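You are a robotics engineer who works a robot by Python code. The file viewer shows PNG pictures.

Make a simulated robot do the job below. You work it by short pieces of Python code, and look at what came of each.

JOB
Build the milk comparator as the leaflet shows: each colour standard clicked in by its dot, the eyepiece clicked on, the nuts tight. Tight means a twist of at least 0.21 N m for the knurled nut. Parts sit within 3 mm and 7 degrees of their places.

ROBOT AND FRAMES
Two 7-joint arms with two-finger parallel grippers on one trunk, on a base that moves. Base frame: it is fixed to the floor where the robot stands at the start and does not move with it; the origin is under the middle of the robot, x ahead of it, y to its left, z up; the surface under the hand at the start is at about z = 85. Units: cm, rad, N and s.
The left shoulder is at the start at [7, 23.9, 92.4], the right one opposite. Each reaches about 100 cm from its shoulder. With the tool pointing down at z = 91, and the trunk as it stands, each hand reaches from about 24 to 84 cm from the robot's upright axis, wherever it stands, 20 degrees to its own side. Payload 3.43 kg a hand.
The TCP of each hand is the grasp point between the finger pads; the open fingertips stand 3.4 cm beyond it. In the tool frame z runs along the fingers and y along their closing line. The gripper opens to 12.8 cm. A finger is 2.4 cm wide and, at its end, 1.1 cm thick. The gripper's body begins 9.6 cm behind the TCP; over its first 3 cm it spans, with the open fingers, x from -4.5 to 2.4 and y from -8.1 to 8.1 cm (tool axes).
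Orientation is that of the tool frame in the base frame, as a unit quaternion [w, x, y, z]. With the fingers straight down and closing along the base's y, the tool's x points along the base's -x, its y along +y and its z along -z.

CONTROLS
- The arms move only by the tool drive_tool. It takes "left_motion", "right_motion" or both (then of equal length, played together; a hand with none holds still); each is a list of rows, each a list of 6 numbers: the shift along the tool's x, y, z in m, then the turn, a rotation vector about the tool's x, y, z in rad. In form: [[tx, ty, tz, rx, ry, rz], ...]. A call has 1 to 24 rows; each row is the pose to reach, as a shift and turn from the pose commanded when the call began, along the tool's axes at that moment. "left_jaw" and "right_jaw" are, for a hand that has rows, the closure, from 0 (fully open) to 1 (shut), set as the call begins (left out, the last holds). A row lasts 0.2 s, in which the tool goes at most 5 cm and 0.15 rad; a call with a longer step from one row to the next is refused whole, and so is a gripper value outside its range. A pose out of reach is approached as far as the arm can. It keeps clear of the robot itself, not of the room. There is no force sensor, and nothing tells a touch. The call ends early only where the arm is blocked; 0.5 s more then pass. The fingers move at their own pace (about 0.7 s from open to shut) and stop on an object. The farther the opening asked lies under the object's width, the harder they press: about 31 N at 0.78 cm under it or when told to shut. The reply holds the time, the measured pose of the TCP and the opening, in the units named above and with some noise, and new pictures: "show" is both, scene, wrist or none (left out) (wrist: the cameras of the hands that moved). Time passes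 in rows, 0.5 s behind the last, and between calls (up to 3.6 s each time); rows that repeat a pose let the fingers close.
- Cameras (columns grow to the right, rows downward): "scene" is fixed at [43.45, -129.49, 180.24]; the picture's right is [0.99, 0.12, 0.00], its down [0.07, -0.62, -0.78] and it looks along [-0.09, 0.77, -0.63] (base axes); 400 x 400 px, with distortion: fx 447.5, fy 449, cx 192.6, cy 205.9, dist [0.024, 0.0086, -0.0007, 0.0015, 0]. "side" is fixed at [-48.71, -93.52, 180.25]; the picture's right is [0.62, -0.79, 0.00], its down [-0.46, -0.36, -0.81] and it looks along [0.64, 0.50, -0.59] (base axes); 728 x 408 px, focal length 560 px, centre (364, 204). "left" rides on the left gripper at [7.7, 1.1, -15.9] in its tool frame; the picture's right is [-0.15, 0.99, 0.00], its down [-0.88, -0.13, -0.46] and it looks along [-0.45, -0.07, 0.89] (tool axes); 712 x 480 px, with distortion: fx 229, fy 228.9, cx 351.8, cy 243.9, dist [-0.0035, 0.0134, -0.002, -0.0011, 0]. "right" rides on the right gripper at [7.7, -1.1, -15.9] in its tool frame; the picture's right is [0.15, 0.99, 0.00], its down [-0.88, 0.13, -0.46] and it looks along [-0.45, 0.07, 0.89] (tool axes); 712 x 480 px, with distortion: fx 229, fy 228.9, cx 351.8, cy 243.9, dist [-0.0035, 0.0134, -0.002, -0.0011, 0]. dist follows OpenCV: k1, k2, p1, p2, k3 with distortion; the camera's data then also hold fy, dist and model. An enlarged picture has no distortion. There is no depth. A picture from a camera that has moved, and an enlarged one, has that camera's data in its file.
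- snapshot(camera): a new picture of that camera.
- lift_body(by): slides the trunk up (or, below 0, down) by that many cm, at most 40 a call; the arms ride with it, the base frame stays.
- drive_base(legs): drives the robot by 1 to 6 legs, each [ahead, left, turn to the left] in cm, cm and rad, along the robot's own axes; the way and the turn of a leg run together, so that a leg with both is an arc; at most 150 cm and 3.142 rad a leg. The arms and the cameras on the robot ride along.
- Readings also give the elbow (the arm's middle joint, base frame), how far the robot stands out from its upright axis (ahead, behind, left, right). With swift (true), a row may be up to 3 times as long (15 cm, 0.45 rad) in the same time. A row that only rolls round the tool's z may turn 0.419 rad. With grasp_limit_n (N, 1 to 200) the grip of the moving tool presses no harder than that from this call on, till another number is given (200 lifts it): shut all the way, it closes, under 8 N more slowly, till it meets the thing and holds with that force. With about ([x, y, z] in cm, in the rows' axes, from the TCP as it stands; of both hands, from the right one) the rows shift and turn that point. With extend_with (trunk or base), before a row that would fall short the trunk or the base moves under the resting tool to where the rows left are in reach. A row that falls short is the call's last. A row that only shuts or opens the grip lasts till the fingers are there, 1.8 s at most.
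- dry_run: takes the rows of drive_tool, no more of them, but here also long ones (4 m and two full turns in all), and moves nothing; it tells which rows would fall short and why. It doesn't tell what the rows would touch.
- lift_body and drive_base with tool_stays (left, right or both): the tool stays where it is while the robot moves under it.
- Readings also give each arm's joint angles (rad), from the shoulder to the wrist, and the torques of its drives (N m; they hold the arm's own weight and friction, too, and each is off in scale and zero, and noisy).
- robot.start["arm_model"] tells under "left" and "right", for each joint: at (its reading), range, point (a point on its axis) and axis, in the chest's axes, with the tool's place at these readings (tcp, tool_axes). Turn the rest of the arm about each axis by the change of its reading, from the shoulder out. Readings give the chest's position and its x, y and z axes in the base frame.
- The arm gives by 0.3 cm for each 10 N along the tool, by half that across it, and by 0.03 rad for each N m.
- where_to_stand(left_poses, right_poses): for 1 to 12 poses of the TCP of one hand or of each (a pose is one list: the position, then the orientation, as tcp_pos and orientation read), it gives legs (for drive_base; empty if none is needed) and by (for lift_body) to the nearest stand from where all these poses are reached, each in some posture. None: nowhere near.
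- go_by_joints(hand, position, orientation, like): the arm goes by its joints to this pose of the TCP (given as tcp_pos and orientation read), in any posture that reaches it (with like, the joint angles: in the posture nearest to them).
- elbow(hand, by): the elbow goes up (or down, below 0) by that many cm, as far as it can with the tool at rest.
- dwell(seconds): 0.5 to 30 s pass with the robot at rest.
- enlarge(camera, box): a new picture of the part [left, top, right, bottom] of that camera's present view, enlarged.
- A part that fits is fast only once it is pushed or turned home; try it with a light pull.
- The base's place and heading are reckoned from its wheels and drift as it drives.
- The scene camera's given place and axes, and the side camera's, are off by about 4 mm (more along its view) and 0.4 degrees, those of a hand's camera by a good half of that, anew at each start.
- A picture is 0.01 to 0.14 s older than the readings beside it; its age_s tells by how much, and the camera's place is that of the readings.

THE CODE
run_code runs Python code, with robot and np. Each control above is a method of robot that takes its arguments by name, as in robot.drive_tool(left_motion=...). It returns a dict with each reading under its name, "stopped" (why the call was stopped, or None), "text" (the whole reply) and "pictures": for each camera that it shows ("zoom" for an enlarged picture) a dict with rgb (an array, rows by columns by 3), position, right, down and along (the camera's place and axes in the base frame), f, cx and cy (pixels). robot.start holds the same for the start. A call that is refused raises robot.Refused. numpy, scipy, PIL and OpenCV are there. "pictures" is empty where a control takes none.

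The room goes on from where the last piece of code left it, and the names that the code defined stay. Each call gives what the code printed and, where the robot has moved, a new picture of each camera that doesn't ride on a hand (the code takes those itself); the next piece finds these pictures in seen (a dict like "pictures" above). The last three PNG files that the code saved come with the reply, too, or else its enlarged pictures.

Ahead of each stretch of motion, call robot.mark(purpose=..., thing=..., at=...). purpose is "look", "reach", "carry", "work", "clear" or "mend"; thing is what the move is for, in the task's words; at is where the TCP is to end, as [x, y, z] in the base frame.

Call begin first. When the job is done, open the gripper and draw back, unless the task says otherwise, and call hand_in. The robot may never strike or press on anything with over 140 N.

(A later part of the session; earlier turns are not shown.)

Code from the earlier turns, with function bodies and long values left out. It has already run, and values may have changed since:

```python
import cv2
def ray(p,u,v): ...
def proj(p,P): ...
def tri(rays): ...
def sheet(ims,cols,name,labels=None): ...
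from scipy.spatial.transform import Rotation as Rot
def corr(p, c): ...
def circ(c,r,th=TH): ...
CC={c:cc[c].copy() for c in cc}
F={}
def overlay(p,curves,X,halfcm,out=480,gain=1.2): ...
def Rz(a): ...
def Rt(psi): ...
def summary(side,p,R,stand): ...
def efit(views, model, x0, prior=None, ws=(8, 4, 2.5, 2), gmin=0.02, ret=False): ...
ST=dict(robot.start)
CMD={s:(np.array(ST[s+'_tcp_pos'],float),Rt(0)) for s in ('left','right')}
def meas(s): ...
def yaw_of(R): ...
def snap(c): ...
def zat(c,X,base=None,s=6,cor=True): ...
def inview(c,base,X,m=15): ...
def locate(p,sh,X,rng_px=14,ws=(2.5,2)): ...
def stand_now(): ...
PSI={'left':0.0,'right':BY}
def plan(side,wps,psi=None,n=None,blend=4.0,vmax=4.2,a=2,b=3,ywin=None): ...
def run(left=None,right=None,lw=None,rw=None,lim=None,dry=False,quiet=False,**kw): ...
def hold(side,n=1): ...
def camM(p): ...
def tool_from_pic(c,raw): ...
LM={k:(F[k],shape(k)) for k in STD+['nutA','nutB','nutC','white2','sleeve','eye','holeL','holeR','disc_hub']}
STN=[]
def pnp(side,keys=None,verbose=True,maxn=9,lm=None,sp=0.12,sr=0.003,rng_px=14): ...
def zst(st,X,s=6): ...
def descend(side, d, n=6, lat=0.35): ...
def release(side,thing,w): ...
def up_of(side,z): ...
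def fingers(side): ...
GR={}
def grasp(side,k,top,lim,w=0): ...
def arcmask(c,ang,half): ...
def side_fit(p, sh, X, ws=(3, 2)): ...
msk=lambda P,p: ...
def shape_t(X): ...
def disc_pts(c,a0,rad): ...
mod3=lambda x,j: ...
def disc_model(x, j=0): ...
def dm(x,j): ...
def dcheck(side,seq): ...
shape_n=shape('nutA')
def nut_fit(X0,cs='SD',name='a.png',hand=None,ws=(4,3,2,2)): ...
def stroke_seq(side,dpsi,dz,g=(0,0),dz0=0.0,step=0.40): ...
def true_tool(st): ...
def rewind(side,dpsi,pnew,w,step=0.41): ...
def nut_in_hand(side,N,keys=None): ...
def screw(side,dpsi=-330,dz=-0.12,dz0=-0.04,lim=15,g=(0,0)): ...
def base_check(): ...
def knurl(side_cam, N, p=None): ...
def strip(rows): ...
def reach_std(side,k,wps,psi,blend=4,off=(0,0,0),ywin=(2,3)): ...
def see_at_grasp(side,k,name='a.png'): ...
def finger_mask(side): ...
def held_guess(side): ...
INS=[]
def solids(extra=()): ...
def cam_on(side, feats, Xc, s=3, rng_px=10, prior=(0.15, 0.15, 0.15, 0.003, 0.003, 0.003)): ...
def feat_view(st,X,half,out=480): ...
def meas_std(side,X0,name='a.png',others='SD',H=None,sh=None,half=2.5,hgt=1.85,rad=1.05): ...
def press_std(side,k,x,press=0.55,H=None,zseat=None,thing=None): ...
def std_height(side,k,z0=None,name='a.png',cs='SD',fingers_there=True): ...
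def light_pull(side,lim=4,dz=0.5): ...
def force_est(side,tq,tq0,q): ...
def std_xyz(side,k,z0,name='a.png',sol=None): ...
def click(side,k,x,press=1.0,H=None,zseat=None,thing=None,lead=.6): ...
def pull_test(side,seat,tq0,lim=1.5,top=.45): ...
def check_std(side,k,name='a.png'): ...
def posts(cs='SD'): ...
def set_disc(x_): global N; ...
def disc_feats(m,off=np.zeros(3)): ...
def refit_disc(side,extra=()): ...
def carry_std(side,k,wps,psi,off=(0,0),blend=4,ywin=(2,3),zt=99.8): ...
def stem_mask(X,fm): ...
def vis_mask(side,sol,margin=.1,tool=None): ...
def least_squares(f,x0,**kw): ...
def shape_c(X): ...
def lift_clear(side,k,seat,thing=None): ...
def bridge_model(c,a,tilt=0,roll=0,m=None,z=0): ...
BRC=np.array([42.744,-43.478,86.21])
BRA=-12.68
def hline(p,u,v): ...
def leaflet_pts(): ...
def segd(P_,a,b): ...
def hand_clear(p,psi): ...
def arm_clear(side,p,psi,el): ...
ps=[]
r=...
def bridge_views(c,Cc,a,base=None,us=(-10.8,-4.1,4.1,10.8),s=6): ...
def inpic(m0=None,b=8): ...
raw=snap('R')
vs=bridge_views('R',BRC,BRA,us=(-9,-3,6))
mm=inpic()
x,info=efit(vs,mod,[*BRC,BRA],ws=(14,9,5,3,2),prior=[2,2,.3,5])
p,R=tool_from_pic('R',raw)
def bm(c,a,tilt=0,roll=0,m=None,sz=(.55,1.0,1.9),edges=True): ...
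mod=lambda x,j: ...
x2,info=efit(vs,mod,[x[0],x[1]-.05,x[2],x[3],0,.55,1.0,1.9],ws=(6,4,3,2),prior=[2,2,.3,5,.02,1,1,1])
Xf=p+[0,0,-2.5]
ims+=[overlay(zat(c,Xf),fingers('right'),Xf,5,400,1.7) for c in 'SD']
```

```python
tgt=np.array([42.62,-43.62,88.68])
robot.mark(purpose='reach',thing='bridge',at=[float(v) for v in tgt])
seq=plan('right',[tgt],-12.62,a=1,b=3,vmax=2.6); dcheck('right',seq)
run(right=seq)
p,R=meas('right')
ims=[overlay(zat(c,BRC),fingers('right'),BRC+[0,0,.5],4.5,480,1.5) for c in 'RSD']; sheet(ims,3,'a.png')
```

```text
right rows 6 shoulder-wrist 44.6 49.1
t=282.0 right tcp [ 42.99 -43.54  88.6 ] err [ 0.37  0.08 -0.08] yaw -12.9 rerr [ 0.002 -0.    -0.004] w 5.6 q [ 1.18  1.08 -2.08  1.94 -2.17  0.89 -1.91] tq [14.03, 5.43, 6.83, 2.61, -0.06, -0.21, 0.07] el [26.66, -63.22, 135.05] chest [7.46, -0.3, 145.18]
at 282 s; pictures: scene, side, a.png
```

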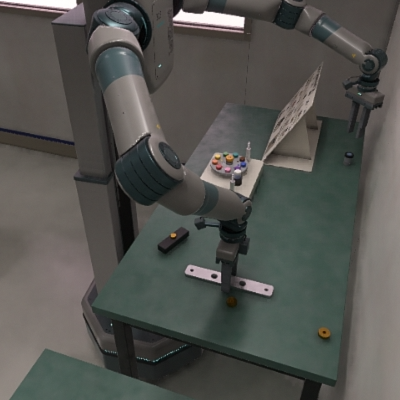

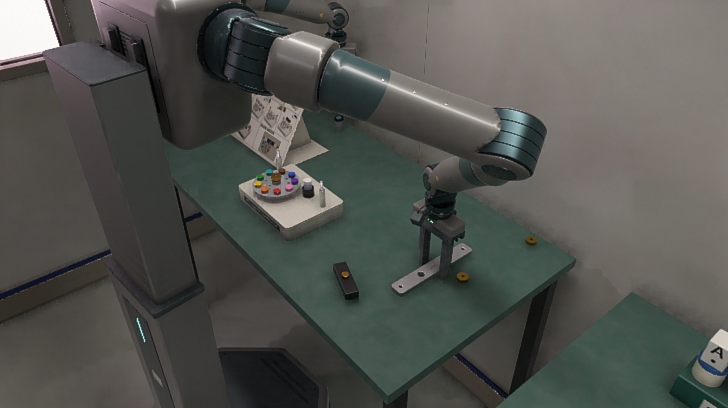

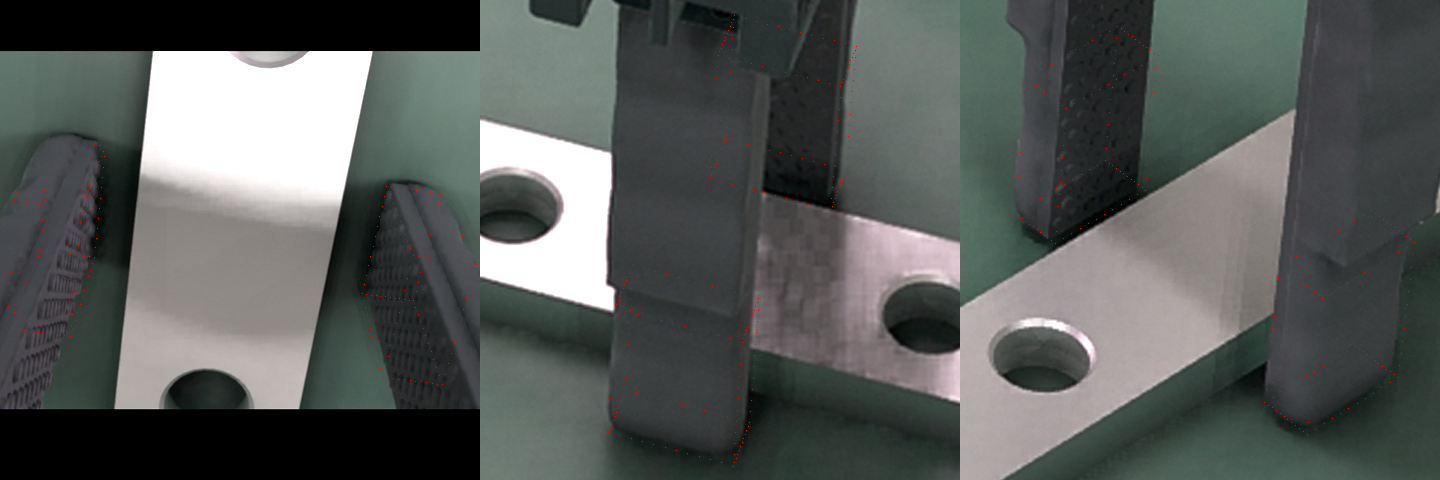

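```python
run(right=hold('right'),rw=0,lim=200)
raw=snap('R'); vs=bridge_views('R',BRC,BRA,us=(-10,-4,6))
p,R=tool_from_pic('R',raw)
mod=lambda x,j:bm(x[:3],x[3],x[4],0,m=mm,sz=(.547,.987,1.91))
xg=p+[-.05,0,-2.3]
x2,info=efit(vs,mod,[*xg,-12.7,0],ws=(14,9,6,4,3,2),prior=[2,2,.3,5,.02]); print(x2,info['n'],info['med'],info['inl'])
print('in tool',R.inv().apply(x2[:3]-p),'yaw',yaw_of(R),'d',x2[:3]-p)
ims=[]
for v,u in zip(vs,(-10,-4,6)):
    X=x2[:3]+u*np.array([np.cos(np.radians(BRA)),np.sin(np.radians(BRA)),0]); ims.append(overlay(v,[f[1] for f in mod(x2,0)],X,3.5,400,1.0))
sheet(ims,3,'a.png')
PM=(F['postL_top']+F['postR_top'])/2; dP=F['postL_top']-F['postR_top']; PA=np.degrees(np.arctan2(dP[1],dP[0])); print(PM,PA,np.linalg.norm(dP))
p0=CMD['right'][0]
hov=np.array([PM[0]-.1,PM[1]-.05,102.0])
seqB=plan('right',[p0+[0,0,7],[43.0,-32,103.3],[43.6,-8,103.3],hov],PA-180,a=3,b=4,blend=5,ywin=(2,2)); dcheck('right',seqB)
for q,ps in seqB: print(q.round(1),round(ps,1))
run(right=seqB,dry=True)
```

```text
t=282.8 right tcp [ 42.99 -43.53  88.61] err [ 0.37  0.09 -0.07] yaw -12.7 rerr [ 0.006  0.001 -0.002] w 3.78 q [ 1.18  1.08 -2.08  1.94 -2.17  0.88 -1.91] tq [13.92, 5.49, 6.62, 3.0, 0.02, 0.05, 0.17] el [27.06, -62.92, 135.11] chest [7.46, -0.3, 145.18]
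[ 42.895 -43.486  86.216 -12.667  -0.001] 300 0.25 0.98
in tool [0.067 0.056 2.364] yaw -12.87459828986778 d [-0.056  0.087 -2.363]
[44.055  2.243 97.6  ] 77.35473064075498 21.5951861988647
right rows 17 shoulder-wrist 36.7 48.5
[ 42.6 -43.6  89.7] -12.6
[ 42.6 -43.6  91.7] -12.6
[ 42.6 -42.8  94.5] -16.4
[ 42.7 -40.3  97.6] -23.9
[ 42.8 -37.1 100. ] -31.4
[ 42.9 -33.6 101.9] -38.9
[ 43.1 -29.7 102.9] -46.4
[ 43.2 -25.7 103.3] -53.9
[ 43.3 -21.7 103.3] -61.4
[ 43.4 -17.7 103.3] -68.9
[ 43.5 -13.7 103.3] -76.4
[ 43.6  -9.7 103.2] -83.9
[ 43.7  -5.7 102.9] -91.4
[ 43.8  -2.6 102.6] -98.9
[ 43.9  -0.2 102.3] -102.6
[ 43.9   1.4 102.1] -102.6
[ 44.    2.2 102. ] -102.6
17 every row is in reach
at 283 s; pictures: scene, side, a.png
```

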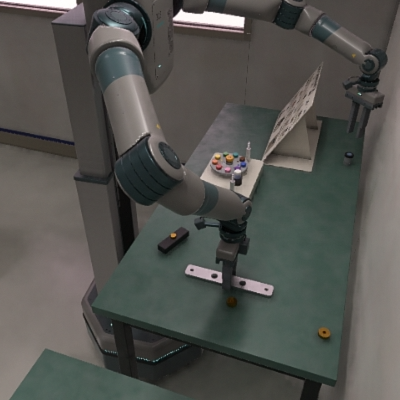

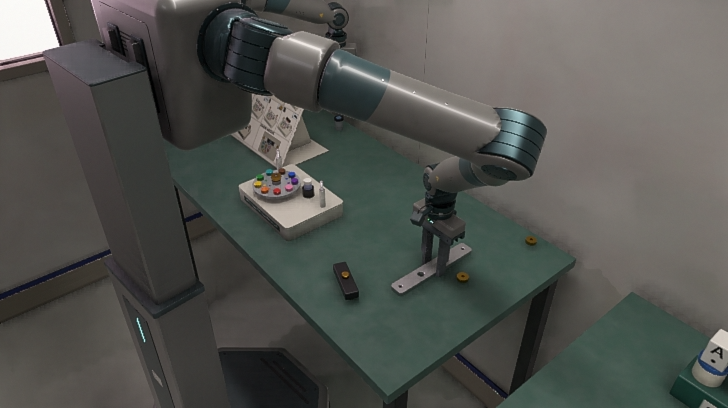

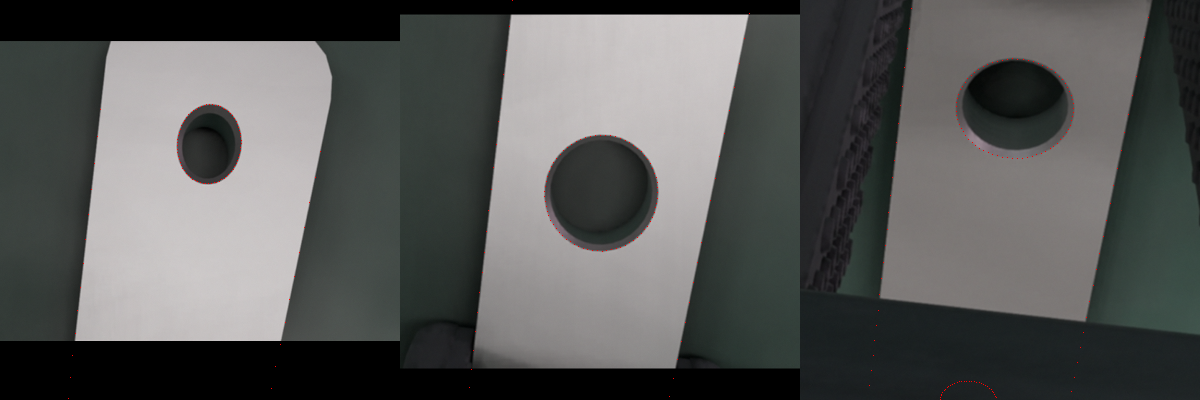

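```python
GR['right']=dict(k='bridge',zt=2.364); GB=np.array([.067,.056,2.364])
robot.mark(purpose='carry',thing='bridge',at=[float(PM[0]),float(PM[1]),98.6])
run(right=seqB)
p,R=meas('right'); Cb=p+R.apply(GB); print(Cb)
ims=[]
for c in 'DS':
    for k in ('postL_top','postR_top'):
        ims.append(overlay(zat(c,F[k]+[0,0,.6]),[],F[k]+[0,0,.6],3.5,400,1.4))
ims.append(overlay(zat('R',F['postL_top']+[0,0,1]),[],F['postL_top']+[0,0,1],3.5,400,1.0))
ims.append(cv2.resize(np.asarray(snap('R')['rgb'])[:400,156:556],(400,400)))
sheet(ims,3,'a.png')
```

```text
t=286.9 right tcp [ 44.47   2.36 101.91] err [ 0.515  0.167 -0.09 ] yaw -102.6 rerr [0.007 0.001 0.001] w 3.78 q [ 1.1   0.12 -1.68  2.03 -2.07  1.63  0.44] tq [20.52, -3.5, 9.85, 3.96, 0.03, -0.19, 0.08] el [48.75, -31.55, 125.28] chest [7.52, 0.02, 144.96]
[44.538  2.43  99.546]
at 287 s; pictures: scene, side, a.png
```

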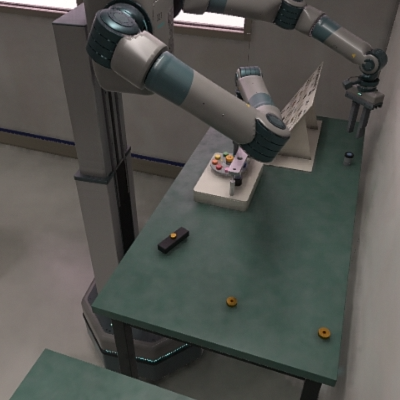

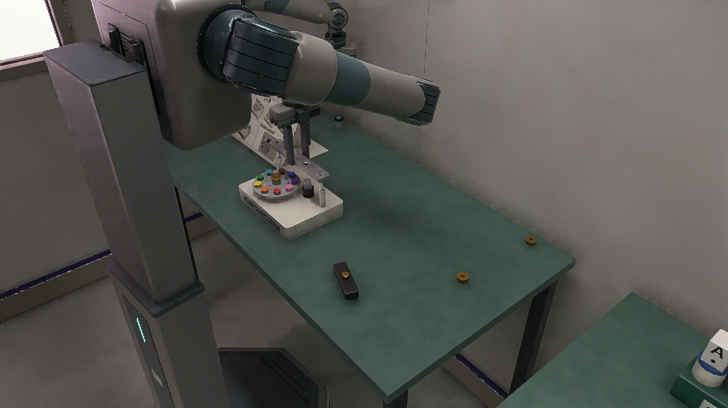

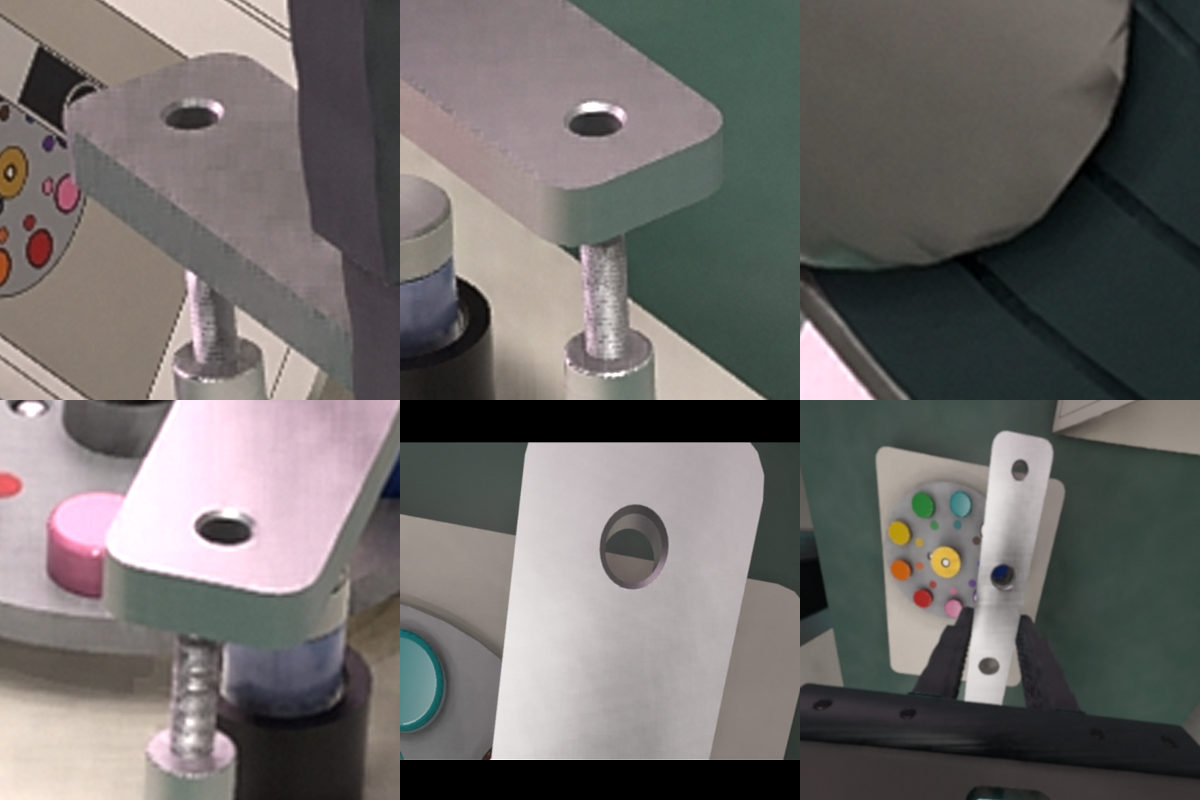

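```python
PL,PR=F['postL_top'].copy(),F['postR_top'].copy()
vDL=zat('D',PL+[0,0,.3]); vDR=zat('D',PR+[0,0,.3]); vSR=zat('S',PR+[0,0,.3])
ax=np.array([np.cos(np.radians(PA)),np.sin(np.radians(PA)),0])
hole=lambda X:[('circ',circ(X,.547),None)]
def post_sh(X): return [('circ',circ([X[0],X[1],95.0],.72),lambda P,pic:np.abs(((P-X)@np.array(pic['right'])))>.45 ),('circ',circ([X[0],X[1],95.0],.72),lambda P,pic:((P-X)[:,:2]@np.array(pic['along'])[:2])<0)]
def stud_lines(X,r=.4,z0=95.2,z1=96.4):
    def mk(pic):
        v=(X-pic['position'])[:2]; v/=np.linalg.norm(v); n=np.array([v[1],-v[0],0]); zs=np.linspace(z0,z1,20)
        return [('line',np.array([[X[0],X[1],z] for z in zs])+sg*r*n,None) for sg in (-1,1)]
    return mk
ims=[]; HH={}
for nm,v,P_,u in (('DL',vDL,PL,10.8),('DR',vDR,PR,-10.8),('SR',vSR,PR,-10.8)):
    X,i=locate(v,hole,Cb+u*ax,16,ws=(2.5,2,1.5)); HH[nm]=(v,X); print(nm,'hole',X,X-P_,i['med'],i['inl'])
    mod=lambda x,j:stud_lines(np.array([P_[0],P_[1],95])+x[0]*v['right'],x[1])(v)+stud_lines(np.array([P_[0],P_[1],95])+x[0]*v['right'],x[2],93.9,94.5)(v)
    x,i=efit([v],mod,[0,.4,.8],ws=(3,2,1.5)); print('   post across',x,i['med'],i['inl'],'hole across',(X-P_)@v['right'])
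    ims.append(overlay(v,[circ(X,.547)]+[f[1] for f in mod(x,0)],P_,3.8,480,1.4))
sheet(ims,3,'a.png')
XR,e=tri([ray(HH[k][0],*proj(HH[k][0],HH[k][1])[0]) for k in ('DR','SR')]); print('right hole',XR,XR-PR,e)
for k in INS: pass
print({k:np.round(v[0],2) for k,v in LM.items()})
```

```text
DL hole [46.902 13.292 99.546] [0.483 0.513 1.937] 0.13 0.98
   post across [-0.     0.388  0.793] 0.11 0.92 hole across -0.10688744969306974
DR hole [42.056 -7.932 99.546] [0.365 0.36  1.955] 0.1 1.0
   post across [0.    0.395 0.788] 0.12 0.94 hole across -0.059236137356292774
SR hole [42.065 -7.967 99.546] [0.375 0.326 1.955] 0.1 0.98
   post across [0.021 0.393 0.794] 0.12 0.97 hole across 0.4037724719421222
right hole [42.067 -7.925 99.529] [0.376 0.367 1.937] [0.008, 0.008]
{'nutA': array([ 44.12, -51.04,  86.41]), 'nutB': array([ 67.36, -58.12,  86.41]), 'eye': array([84.51, 22.22, 89.43]), 'dot_orange': array([36.44,  6.98, 91.63]), 'dot_red': array([37.52,  4.9 , 91.63]), 'dot_pink': array([39.68,  3.99, 91.63]), 'dot_purple': array([41.92,  4.7 , 91.63]), 'dot_blue': array([43.18,  6.67, 91.63]), 'dot_brown': array([42.88,  9.  , 91.63]), 'dot_teal': array([41.15, 10.59, 91.63]), 'dot_green': array([38.81, 10.69, 91.63]), 'dot_yellow': array([36.95,  9.27, 91.63])}
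at 287 s; pictures: a.png
```

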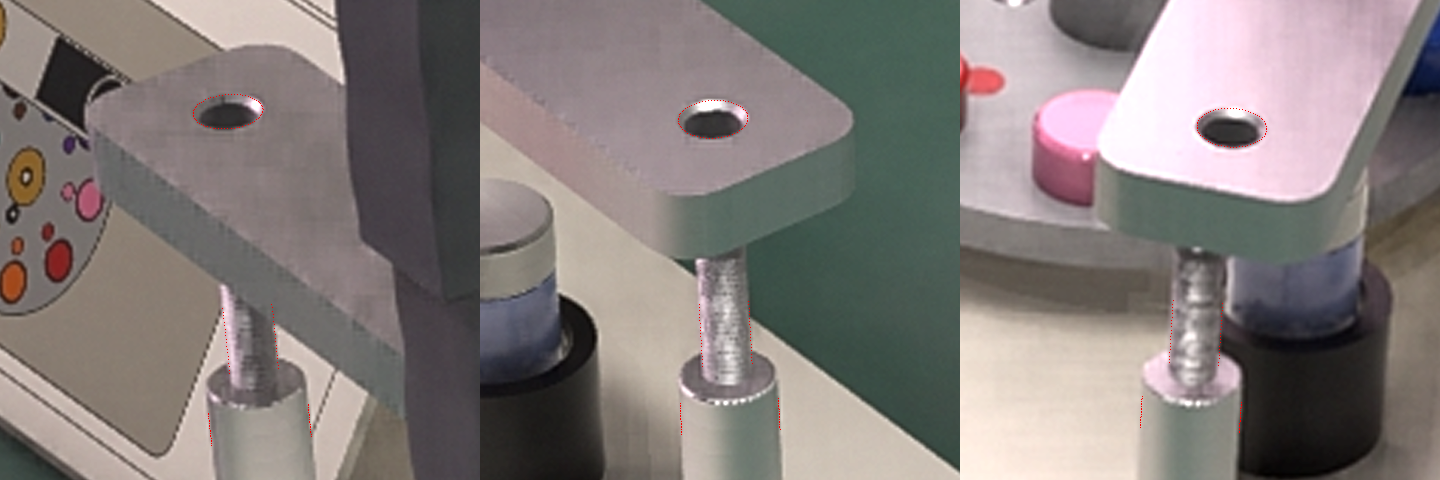

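```python
o,d=ray(vDL,*proj(vDL,HH['DL'][1])[0])
from scipy.optimize import brentq
t0=np.linalg.norm(HH['DL'][1]-o); t=brentq(lambda t:np.linalg.norm(o+t*d-XR)-21.6,t0-3,t0+3); XL=o+t*d; print('left hole',XL,XL-PL)
st=pnp('right',[k for k in LM if k.startswith('dot') and k not in('dot_blue','dot_purple')])
vs=[zst(st,Cb+u*ax) for u in (10,4,-4.5)]
mod=lambda x,j:bm(x[:3],x[3],x[4],0,m=lambda P,pic:mm(P,pic)&((P-Cb)@ax>-6),sz=(.547,.987,1.91))
x2,info=efit(vs,mod,[*((XL+XR)/2),PA,0],ws=(9,6,4,3,2),prior=[2,2,.3,5,.02]); print(x2,x2[:3]-PM,info['n'],info['med'],info['inl'])
Rr=Rz(np.radians(x2[3]))*Rot.from_rotvec([0,x2[4],0]); print('L',x2[:3]+Rr.apply([10.8,0,0])-PL,'R',x2[:3]+Rr.apply([-10.8,0,0])-PR)
# in the tool, with the plain camera data
vs0=[zat('R',Cb+u*ax) for u in (10,4,-4.5)]; p,R=tool_from_pic('R',snap('R'))
x3,info=efit(vs0,mod,[*(p+R.apply(GB)),PA,0],ws=(9,6,4,3,2),prior=[2,2,.3,5,.02]); print(x3,'in tool',R.inv().apply(x3[:3]-p),yaw_of(R)+180,(R*Rt(PSI['right']).inv()).as_rotvec(),info['inl'])
```

```text
left hole [46.778 13.154 99.65 ] [0.36  0.375 2.041]
pnp [-0.117  0.064  0.172] [-1.072 -2.193  0.394] sd [0.097 0.076 0.07 ] {'dot_brown': 1.2, 'dot_teal': 0.9, 'dot_green': 2.7, 'dot_pink': 0.7, 'dot_yellow': 0.5, 'dot_orange': 2.0}
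[44.398  2.605 99.569 77.399 -0.004] [0.344 0.361 1.969] 301 0.37 0.88
L [0.336 0.365 2.007] R [0.352 0.357 1.931]
[44.568  2.747 99.686 77.476 -0.006] in tool [0.069 0.055 2.374] 77.2686526608997 [ 0.008 -0.001 -0.001] 0.9
at 287 s; pictures: 1257_zoom.png, 1259_zoom.png, 1261_zoom.png
```

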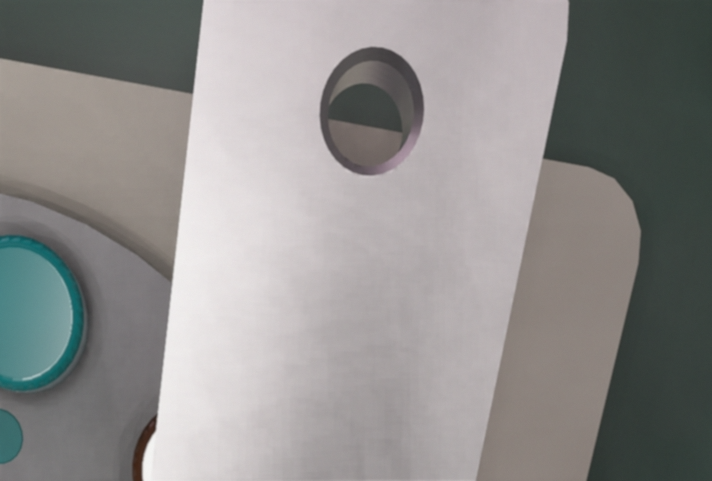

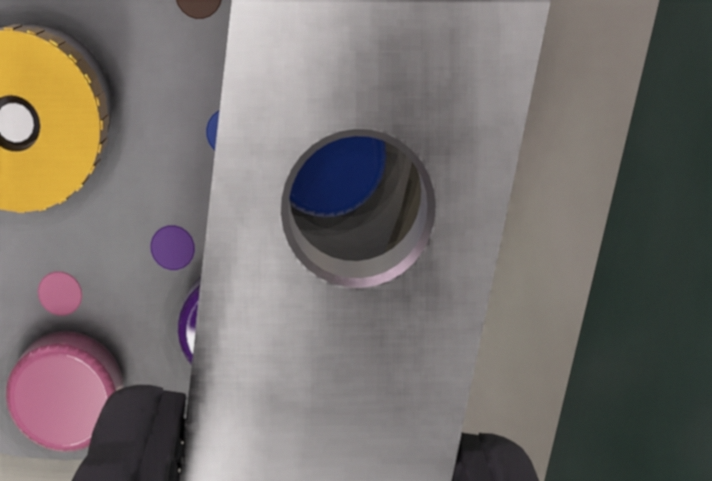

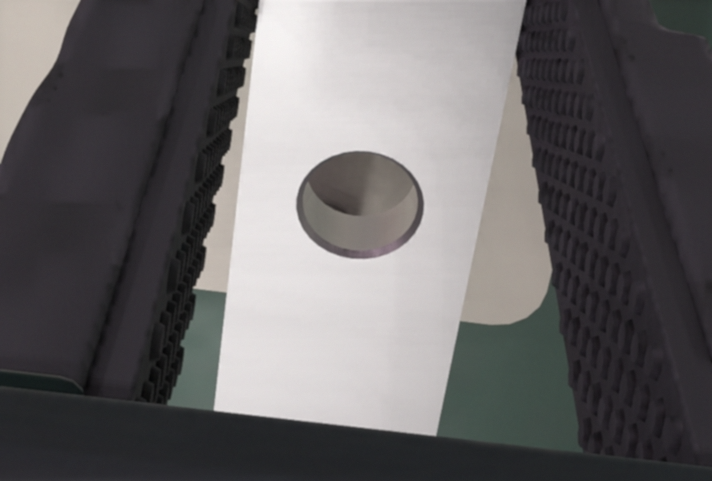

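```python
def bridge_now(zg,off=(0,0),name='a.png'):
    vDL=zat('D',PL+[0,0,-.5]); vDR=zat('D',PR+[0,0,-.5]); vSR=zat('S',PR+[0,0,-.5]); H_={}; ims=[]
    for nm,v,P_ in (('DL',vDL,PL),('DR',vDR,PR),('SR',vSR,PR)):
        X,i=locate(v,hole,[P_[0]+off[0],P_[1]+off[1],zg],12,ws=(2.5,2,1.5)); H_[nm]=ray(v,*proj(v,X)[0]); print(nm,X-P_,i['med'],i['inl'])
        ims.append(overlay(v,[circ(X,.547)],P_-[0,0,.5],3.8,480,1.4))
    sheet(ims,3,name)
    XR,e=tri([H_['DR'],H_['SR']]); o,d=H_['DL']; t0=np.linalg.norm(PL-o)
    t=brentq(lambda t:np.linalg.norm(o+t*d-XR)-21.6,t0-5,t0+5); XL=o+t*d
    print('right',XR-PR,e,'left',XL-PL); return XL,XR
run(right=descend('right',[-.35,-.365,-.5],3,lat=.6))
XL,XR=bridge_now(99.08)
```

```text
t=288.7 right tcp [ 43.85   1.9  101.54] err [0.245 0.072 0.04 ] yaw -102.5 rerr [0.007 0.001 0.003] w 3.78 q [ 1.09  0.13 -1.69  2.04 -2.08  1.63  0.45] tq [20.35, -2.54, 9.65, 4.51, 0.05, -0.16, 0.09] el [48.03, -31.96, 124.66] chest [7.52, 0.03, 144.96]
DL [0.086 0.154 1.471] 0.08 0.97
DR [-0.031 -0.018  1.489] 0.11 0.99
SR [-0.062 -0.041  1.489] 0.12 0.96
right [-0.06  -0.048  1.505] [0.01, 0.01] left [-0.086 -0.038  1.617]
at 289 s; pictures: scene, side, a.png
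```

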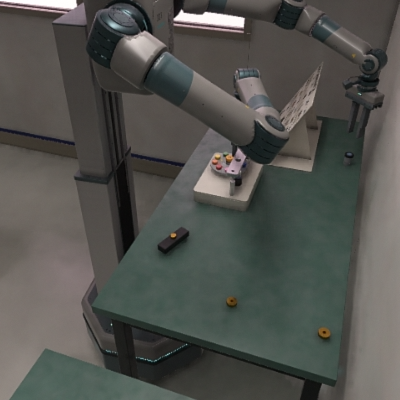

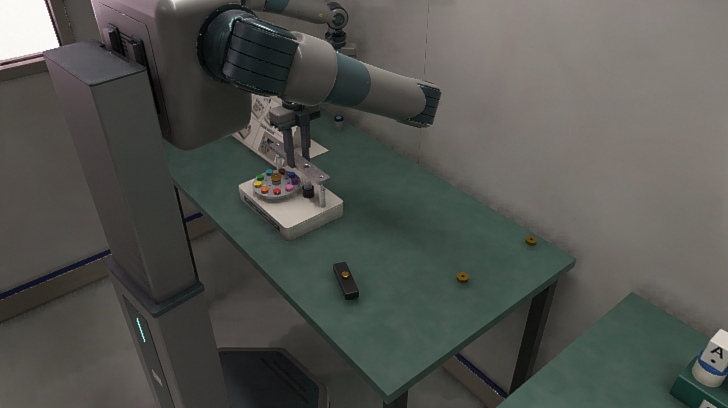

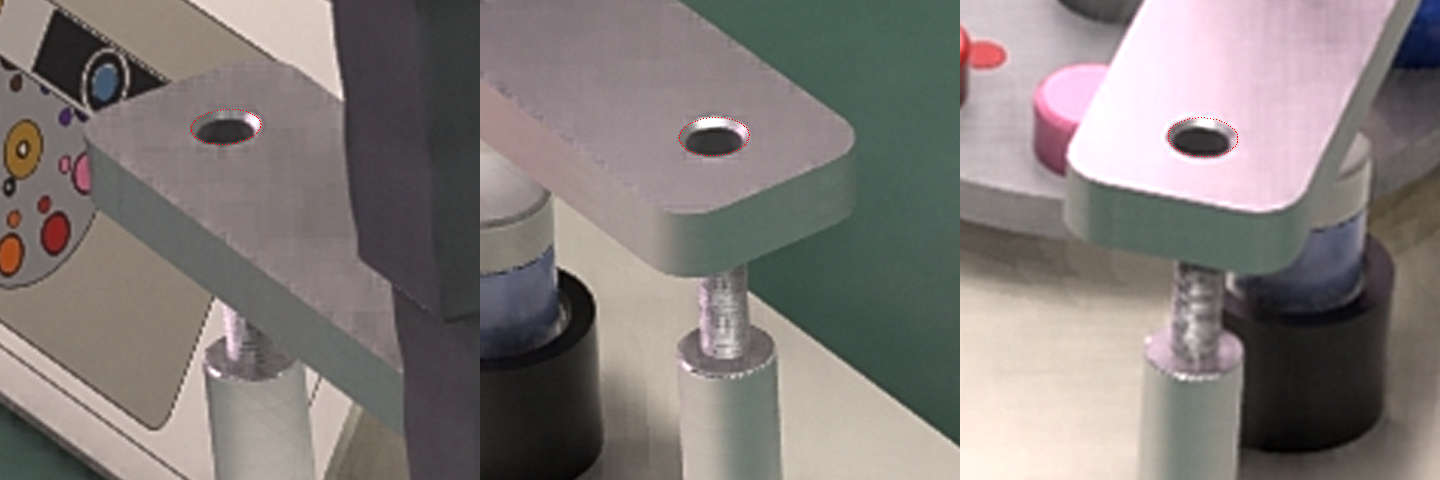

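```python
tq0=np.array(ST['right_joint torques']); p0=CMD['right'][0].copy(); ps=PSI['right']
run(right=[(p0+[.05,.035,z],ps) for z in (-.2,-.45,-.75,-1.1)])
print(force_est('right',ST['right_joint torques'],tq0,ST['right_joint angles']).round(1))
XL,XR=bridge_now(98.05)
```

```text
t=290.0 right tcp [ 44.01   1.94 100.39] err [ 0.355  0.077 -0.01 ] yaw -102.8 rerr [-0.001  0.002 -0.002] w 3.78 q [ 1.08  0.13 -1.7   2.02 -2.09  1.62  0.44] tq [20.4, -3.33, 9.24, 4.03, 0.03, 0.1, 0.15] el [47.95, -31.49, 124.42] chest [7.52, 0.05, 144.96]
[-0.4  0.7  0.6]
DL [-0.007 -0.131  0.441] 0.14 0.99
DR [ 0.071 -0.057  0.459] 0.13 0.98
SR [ 0.056 -0.109  0.459] 0.15 0.93
right [ 0.059 -0.074  0.453] [0.016, 0.016] left [ 0.05  -0.067  0.391]
at 290 s; pictures: scene, side, a.png
```

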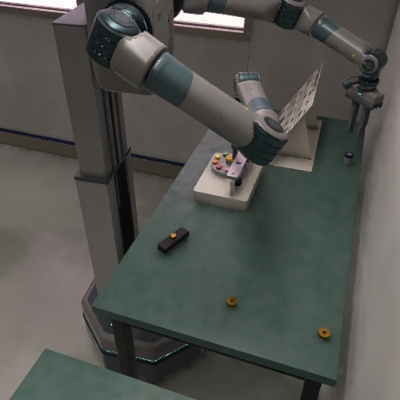

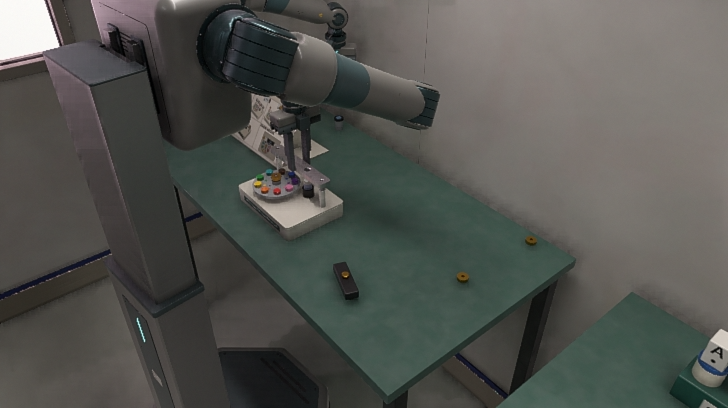

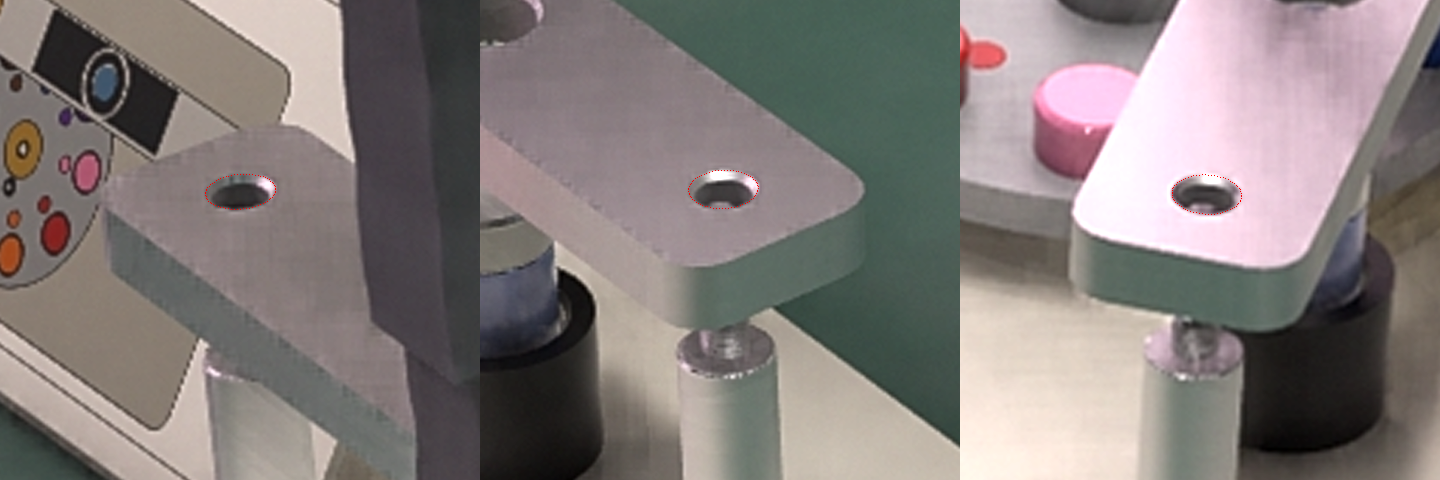

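```python
p0=CMD['right'][0].copy()
run(right=[(p0+[-.04,.06,z],ps) for z in (-.35,-.85,-1.35,-1.7,-1.93)])
print(force_est('right',ST['right_joint torques'],tq0,ST['right_joint angles']).round(1))
ims=[]
for c,P_ in (('D',PL),('D',PR),('S',PR)):
    v=zat(c,P_-[0,0,1]); X=np.array([P_[0],P_[1],96.2]); ims.append(overlay(v,[circ(X,.547),circ(P_,.3)],X,3,480,1.4))
    def msk(P,pic): return ((P-X)[:,:2]@np.array(pic['along'])[:2])<0.15
    Y,i=side_fit(v,lambda Z:[('circ',circ(Z,.547),msk)],X,ws=(3,2,1.5)); print(c,(Y-X)@v['right'],(Y-X)@v['down'],i['med'],i['inl'])
sheet(ims,3,'a.png')
```

```text
t=291.3 right tcp [44.02  2.   98.59] err [0.405 0.077 0.12 ] yaw -102.8 rerr [ 0.     0.    -0.002] w 3.78 q [ 1.06  0.13 -1.72  1.99 -2.13  1.59  0.42] tq [19.52, -2.43, 8.93, 4.58, -0.12, -0.25, 0.05] el [47.51, -31.95, 123.12] chest [7.49, 0.04, 144.96]
[-0.2 -0.5  2.3]
D -0.03252994317554335 0.018029369043029677 0.12 0.95
D -0.01316189206685701 0.010776845294602913 0.14 1.0
S -0.028895598497369793 0.022330096634133254 0.23 0.93
at 291 s; pictures: scene, side, a.png
```

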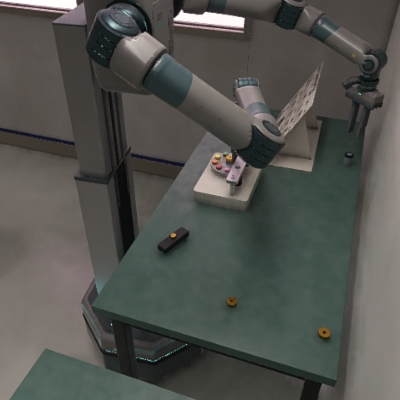

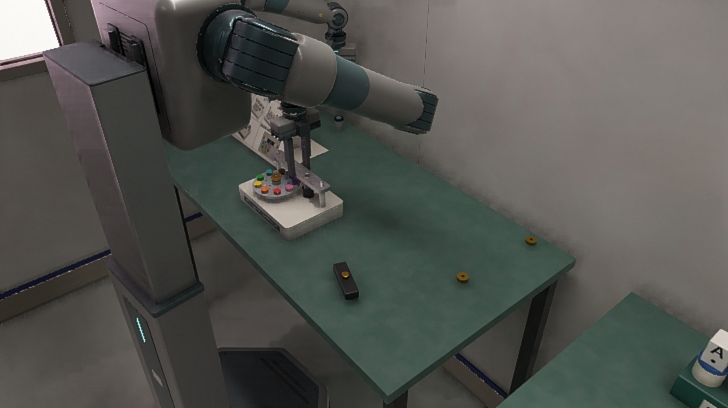

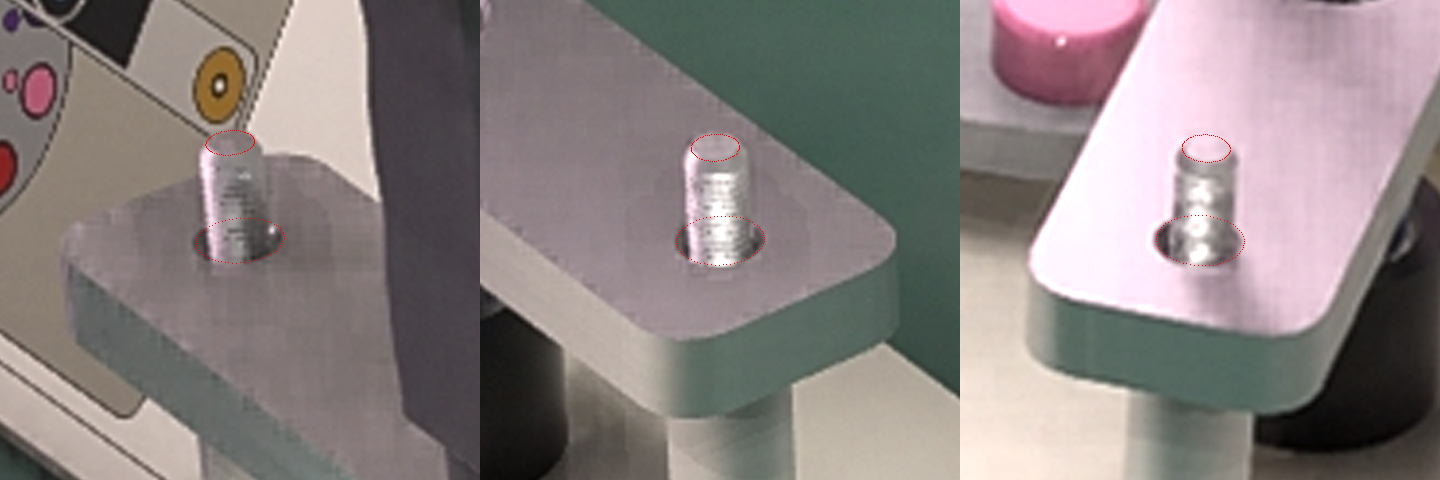

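```python
p0=CMD['right'][0].copy(); A_=F['nutA']; hovA=np.array([A_[0]-.18,A_[1]-.06,92.3])
seq=plan('right',[up_of('right',104.5),[43.8,-22,103.5],[hovA[0],hovA[1],98],hovA],-5,a=3,b=4,blend=4,ywin=(4,2)); dcheck('right',seq)
for q,ps_ in seq: print(q.round(1),round(ps_,1))
r=run(right=seq,dry=True)
assert 'every row' in r['text']
release('right','bridge',5.0)
robot.mark(purpose='reach',thing='knurled nut',at=[float(A_[0]),float(A_[1]),88.75])
run(right=seq)
raw=snap('R'); p,R=tool_from_pic('R',raw); v=zat('R',A_)
X,i=locate(v,shape_n,A_+[0,0,p[2]-92.25],20,ws=(4,3,2)); x,info=efit([v],lambda x,j:shape_n(x),X,ws=(3,2)); print(X-A_,i['med'],i['inl'],'by size',x-A_,info['med'],info['inl'],'d',X-p,x-p)
sheet([overlay(v,[circ(X,1.4)]+fingers('right'),X,3,480,1.2)]+[overlay(zat(c,A_+[0,0,1.5]),fingers('right')+[circ(A_,1.4)],A_+[0,0,1.5],4,480,1.6) for c in 'SD'],3,'a.png')
```

```text
right rows 19 shoulder-wrist 37.3 51.1
[43.6  1.9 99.5] -102.6
[ 43.6   1.9 101.5] -102.6
[ 43.6   0.1 103.7] -102.6
[ 43.7  -3.9 104.3] -102.6
[ 43.7  -7.9 104.1] -98.6
[ 43.7 -11.9 103.9] -90.4
[ 43.8 -16.  103.8] -82.3
[ 43.8 -20.  103.5] -74.2
[ 43.8 -24.  103.1] -66.0
[ 43.8 -27.9 102.4] -57.9
[ 43.8 -31.9 101.6] -49.8
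[ 43.9 -35.8 100.9] -41.6
[ 43.9 -39.8 100.1] -33.5
[ 43.9 -43.8  99.4] -25.3
[ 43.9 -47.7  98.6] -17.2
[ 43.9 -50.4  97. ] -9.1
[ 43.9 -51.1  94.7] -5.0
[ 43.9 -51.1  93.1] -5.0
[ 43.9 -51.1  92.3] -5.0
19 every row is in reach
t=296.9 right tcp [ 44.35 -51.1   92.34] err [ 0.411 -0.004  0.04 ] yaw -4.9 rerr [ 0.006 -0.     0.001] w 4.98 q [ 1.25  1.21 -2.03  1.87 -1.97  0.89 -2.35] tq [13.6, 5.29, 7.68, 2.17, -0.05, -0.03, 0.15] el [22.52, -65.5, 138.06] chest [7.44, -0.29, 144.81]
[ 0.037 -0.042 -0.006] 0.57 0.76 by size [-0.036 -0.055  0.192] 0.33 0.96 d [-0.077  0.003 -5.843] [-0.15  -0.01  -5.644]
at 297 s; pictures: scene, side, a.png
```

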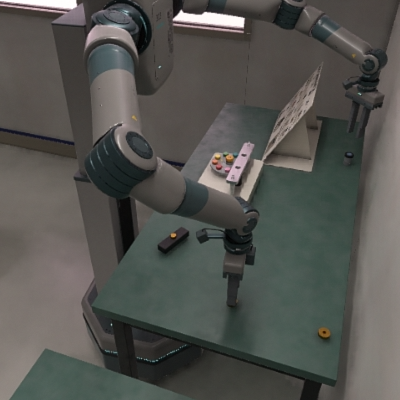

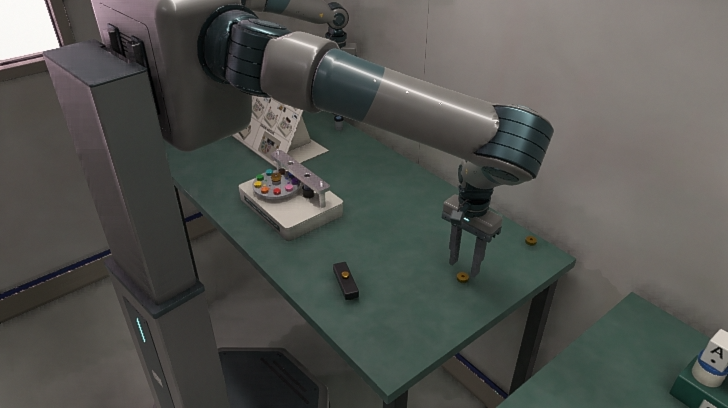

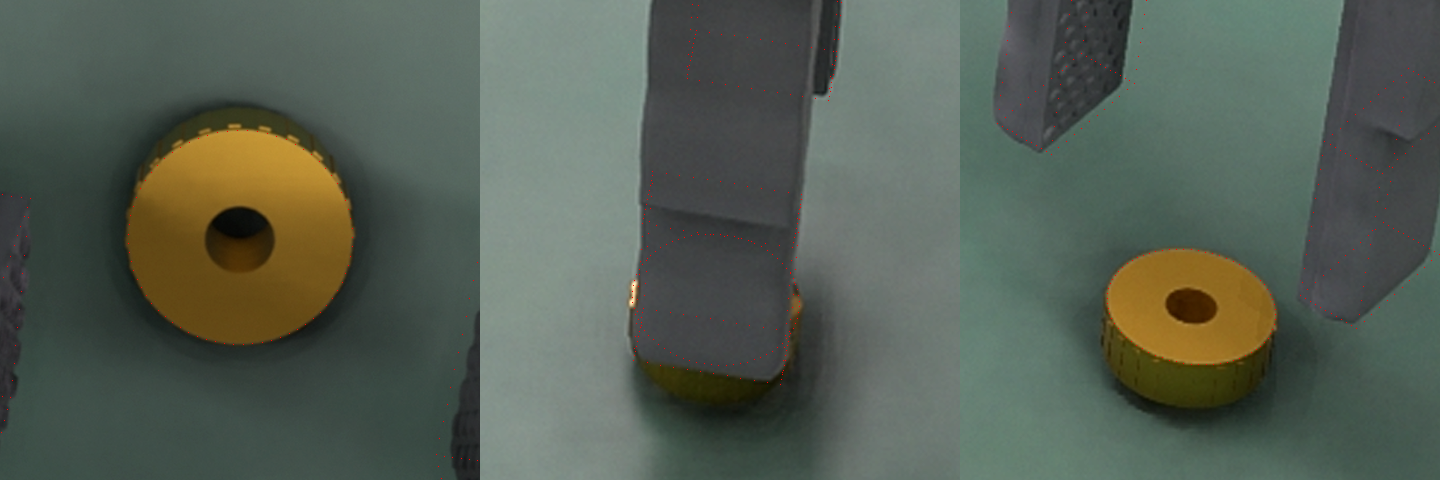

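```python
vs=[zat(c,PM+u*ax-[0,0,1.4]) for c in 'SD' for u in (-5,6)]
def mstud(P,pic):
    k=mm(P,pic); d=pic['position']-P; d/=np.linalg.norm(d,axis=1,keepdims=True); Q=P[:,None]+np.arange(0,3,.1)[None,:,None]*d[:,None]
    for c in (PL,PR): k&=~((np.linalg.norm(Q[...,:2]-c[:2],axis=2)<.48)&(Q[...,2]<97.7)).any(1)
    return k
mod=lambda x,j:bm(x[:3],x[3],x[4],0,m=mstud,sz=(.547,.987,1.91),edges=False)
xb,info=efit(vs,mod,[PM[0],PM[1],96.2,PA,0],ws=(3,2,2)); print('bridge',xb,xb[:3]-PM,info['n'],info['med'],info['inl']); posts()
run(right=descend('right',[-.08,0,-3.5],5))
grasp('right','nutA',A_[2],15)
raw=snap('R'); p,R=tool_from_pic('R',raw); v=zat('R',A_)
X,i=locate(v,shape_n,p+R.apply([0,0,GR['right']['zt']]),20,ws=(4,3,2)); print(R.inv().apply(X-p),i['med'],i['inl'])
sheet([overlay(v,[circ(X,1.4)],X,3,480,1.2)]+[overlay(zat(c,A_+[0,0,.5]),fingers('right')+[circ(A_,1.4)],A_+[0,0,.5],3,480,1.6) for c in 'SD'],3,'a.png')
for nm,P_ in (('L',PL),('R',PR)):
    for yw in (60,85,100): print(nm,yw,summary('right',P_+[0,0,2.8],Rt(yw),stand_now()))
```

```text
bridge [44.014  2.227 96.211 77.433 -0.   ] [-0.041 -0.016 -1.389] 887 0.18 0.92
  postL_top S [ 0.008 -0.02 ] 0.07 1.0
  postL_top D [0.038 0.024] 0.21 0.84
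  postR_top S [0.008 0.012] 0.08 0.94
  postR_top D [0.018 0.033] 0.22 0.83
t=298.2 right tcp [ 44.27 -50.99  88.56] err [ 0.411  0.106 -0.24 ] yaw -4.9 rerr [ 0.006 -0.     0.001] w 4.98 q [ 1.2   1.16 -2.06  1.8  -2.    0.82 -2.33] tq [13.72, 6.02, 7.2, 1.65, -0.07, -0.19, 0.14] el [24.0, -64.85, 136.54] chest [7.38, -0.33, 145.03]
t=299.5 right tcp [ 44.27 -50.93  88.71] err [ 0.411  0.166 -0.09 ] yaw -5.0 rerr [ 0.002  0.004 -0.001] w 2.7 q [ 1.2   1.16 -2.06  1.8  -2.    0.82 -2.32] tq [13.99, 6.76, 6.64, 1.76, 0.15, -0.16, 0.06] el [24.01, -64.54, 136.49] chest [7.37, -0.32, 145.03]
grip nutA top at tool z 2.26 [88.56 88.73 88.71 88.67] w 2.7
[-0.022  0.055  2.261] 0.37 0.92
L 60 A n=19 m=0.28 q=[ 1.  -0.1 -1.6  1.7 -2.1  1.7 -2.5] el=[ 42. -16. 123.]
L 85 A n=14 m=0.21 q=[ 1.3 -0.2 -1.9  1.7 -1.9  1.3 -2.8] el=[ 47. -14. 133.]
L 100 A n=10 m=0.10 q=[ 0.8 -0.1 -1.4  1.7 -2.4  1.9  2.9] el=[ 37. -15. 116.]
R 60 A n=19 m=0.60 q=[ 1.3  0.3 -2.   2.2 -2.1  1.4 -2.3] el=[ 46. -35. 132.]
R 85 A n=15 m=0.39 q=[ 1.5  0.2 -2.2  2.2 -2.1  1.2 -2.6] el=[ 49. -31. 139.]
R 100 A n=12 m=0.22 q=[ 1.6  0.1 -2.3  2.2 -2.1  1.  -2.8] el=[ 50. -27. 143.]
at 300 s; pictures: scene, side, a.png
```

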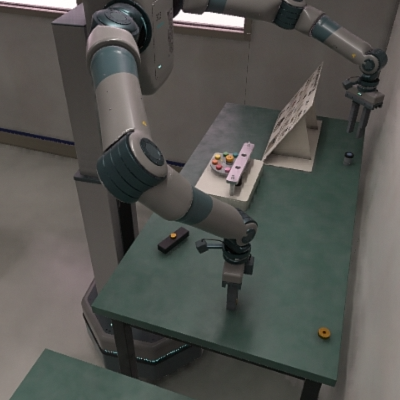

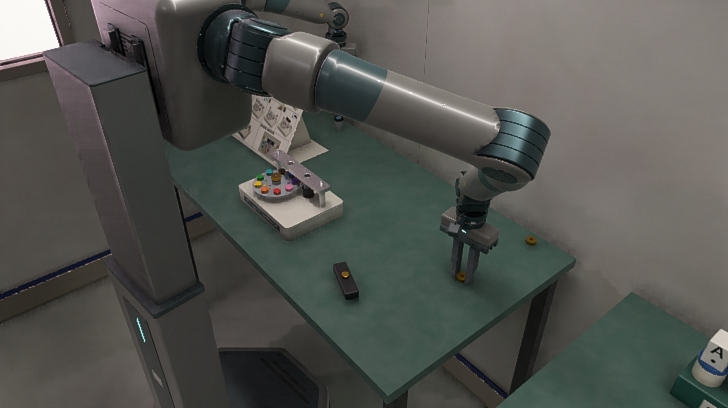

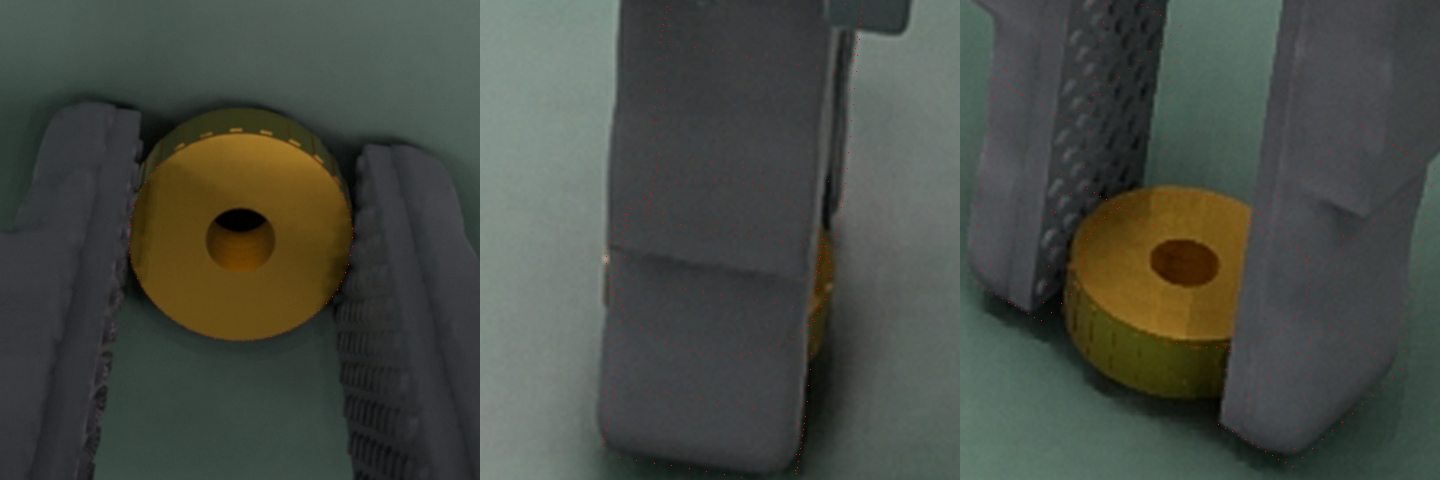

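```python
PL=np.array([46.425,12.77,97.6]); PR=np.array([41.70,-8.285,97.6]); BC=np.array([44.02,2.23,96.21]); BA=77.41
hov=np.array([PL[0]-.35,PL[1]-.27,102.05])
seq=plan('right',[up_of('right',96),[44.3,-28,104],[45.7,7,104],hov],72,a=3,b=4,blend=4,ywin=(2,2)); dcheck('right',seq)
r=run(right=seq,dry=True); assert 'every row' in r['text']
robot.mark(purpose='carry',thing='knurled nut',at=[float(PL[0]),float(PL[1]),100.4])
run(right=seq)
Xg=held_guess('right'); print(Xg,Xg-PL)
ims=[overlay(zat(c,PL+[0,0,.8]),[circ(PL,.3),circ(Xg,1.4)],PL+[0,0,.8],3.5,480,1.4) for c in 'DS']
ims.append(np.asarray(snap('R')['rgb'])[:,116:596]); sheet(ims,3,'a.png')
```

```text
right rows 21 shoulder-wrist 37.6 54.7
21 every row is in reach
t=305.0 right tcp [ 46.47  12.46 102.09] err [ 0.395 -0.04   0.04 ] yaw 71.9 rerr [ 0.008  0.003 -0.002] w 2.68 q [ 1.35 -0.16 -1.9   1.76 -1.85  1.32 -2.53] tq [21.19, -2.76, 9.93, 1.84, 0.09, -0.08, 0.09] el [52.45, -19.47, 134.85] chest [7.58, 0.09, 144.77]
[46.494 12.465 99.884] [ 0.069 -0.305  2.284]
at 305 s; pictures: scene, side, a.png
```

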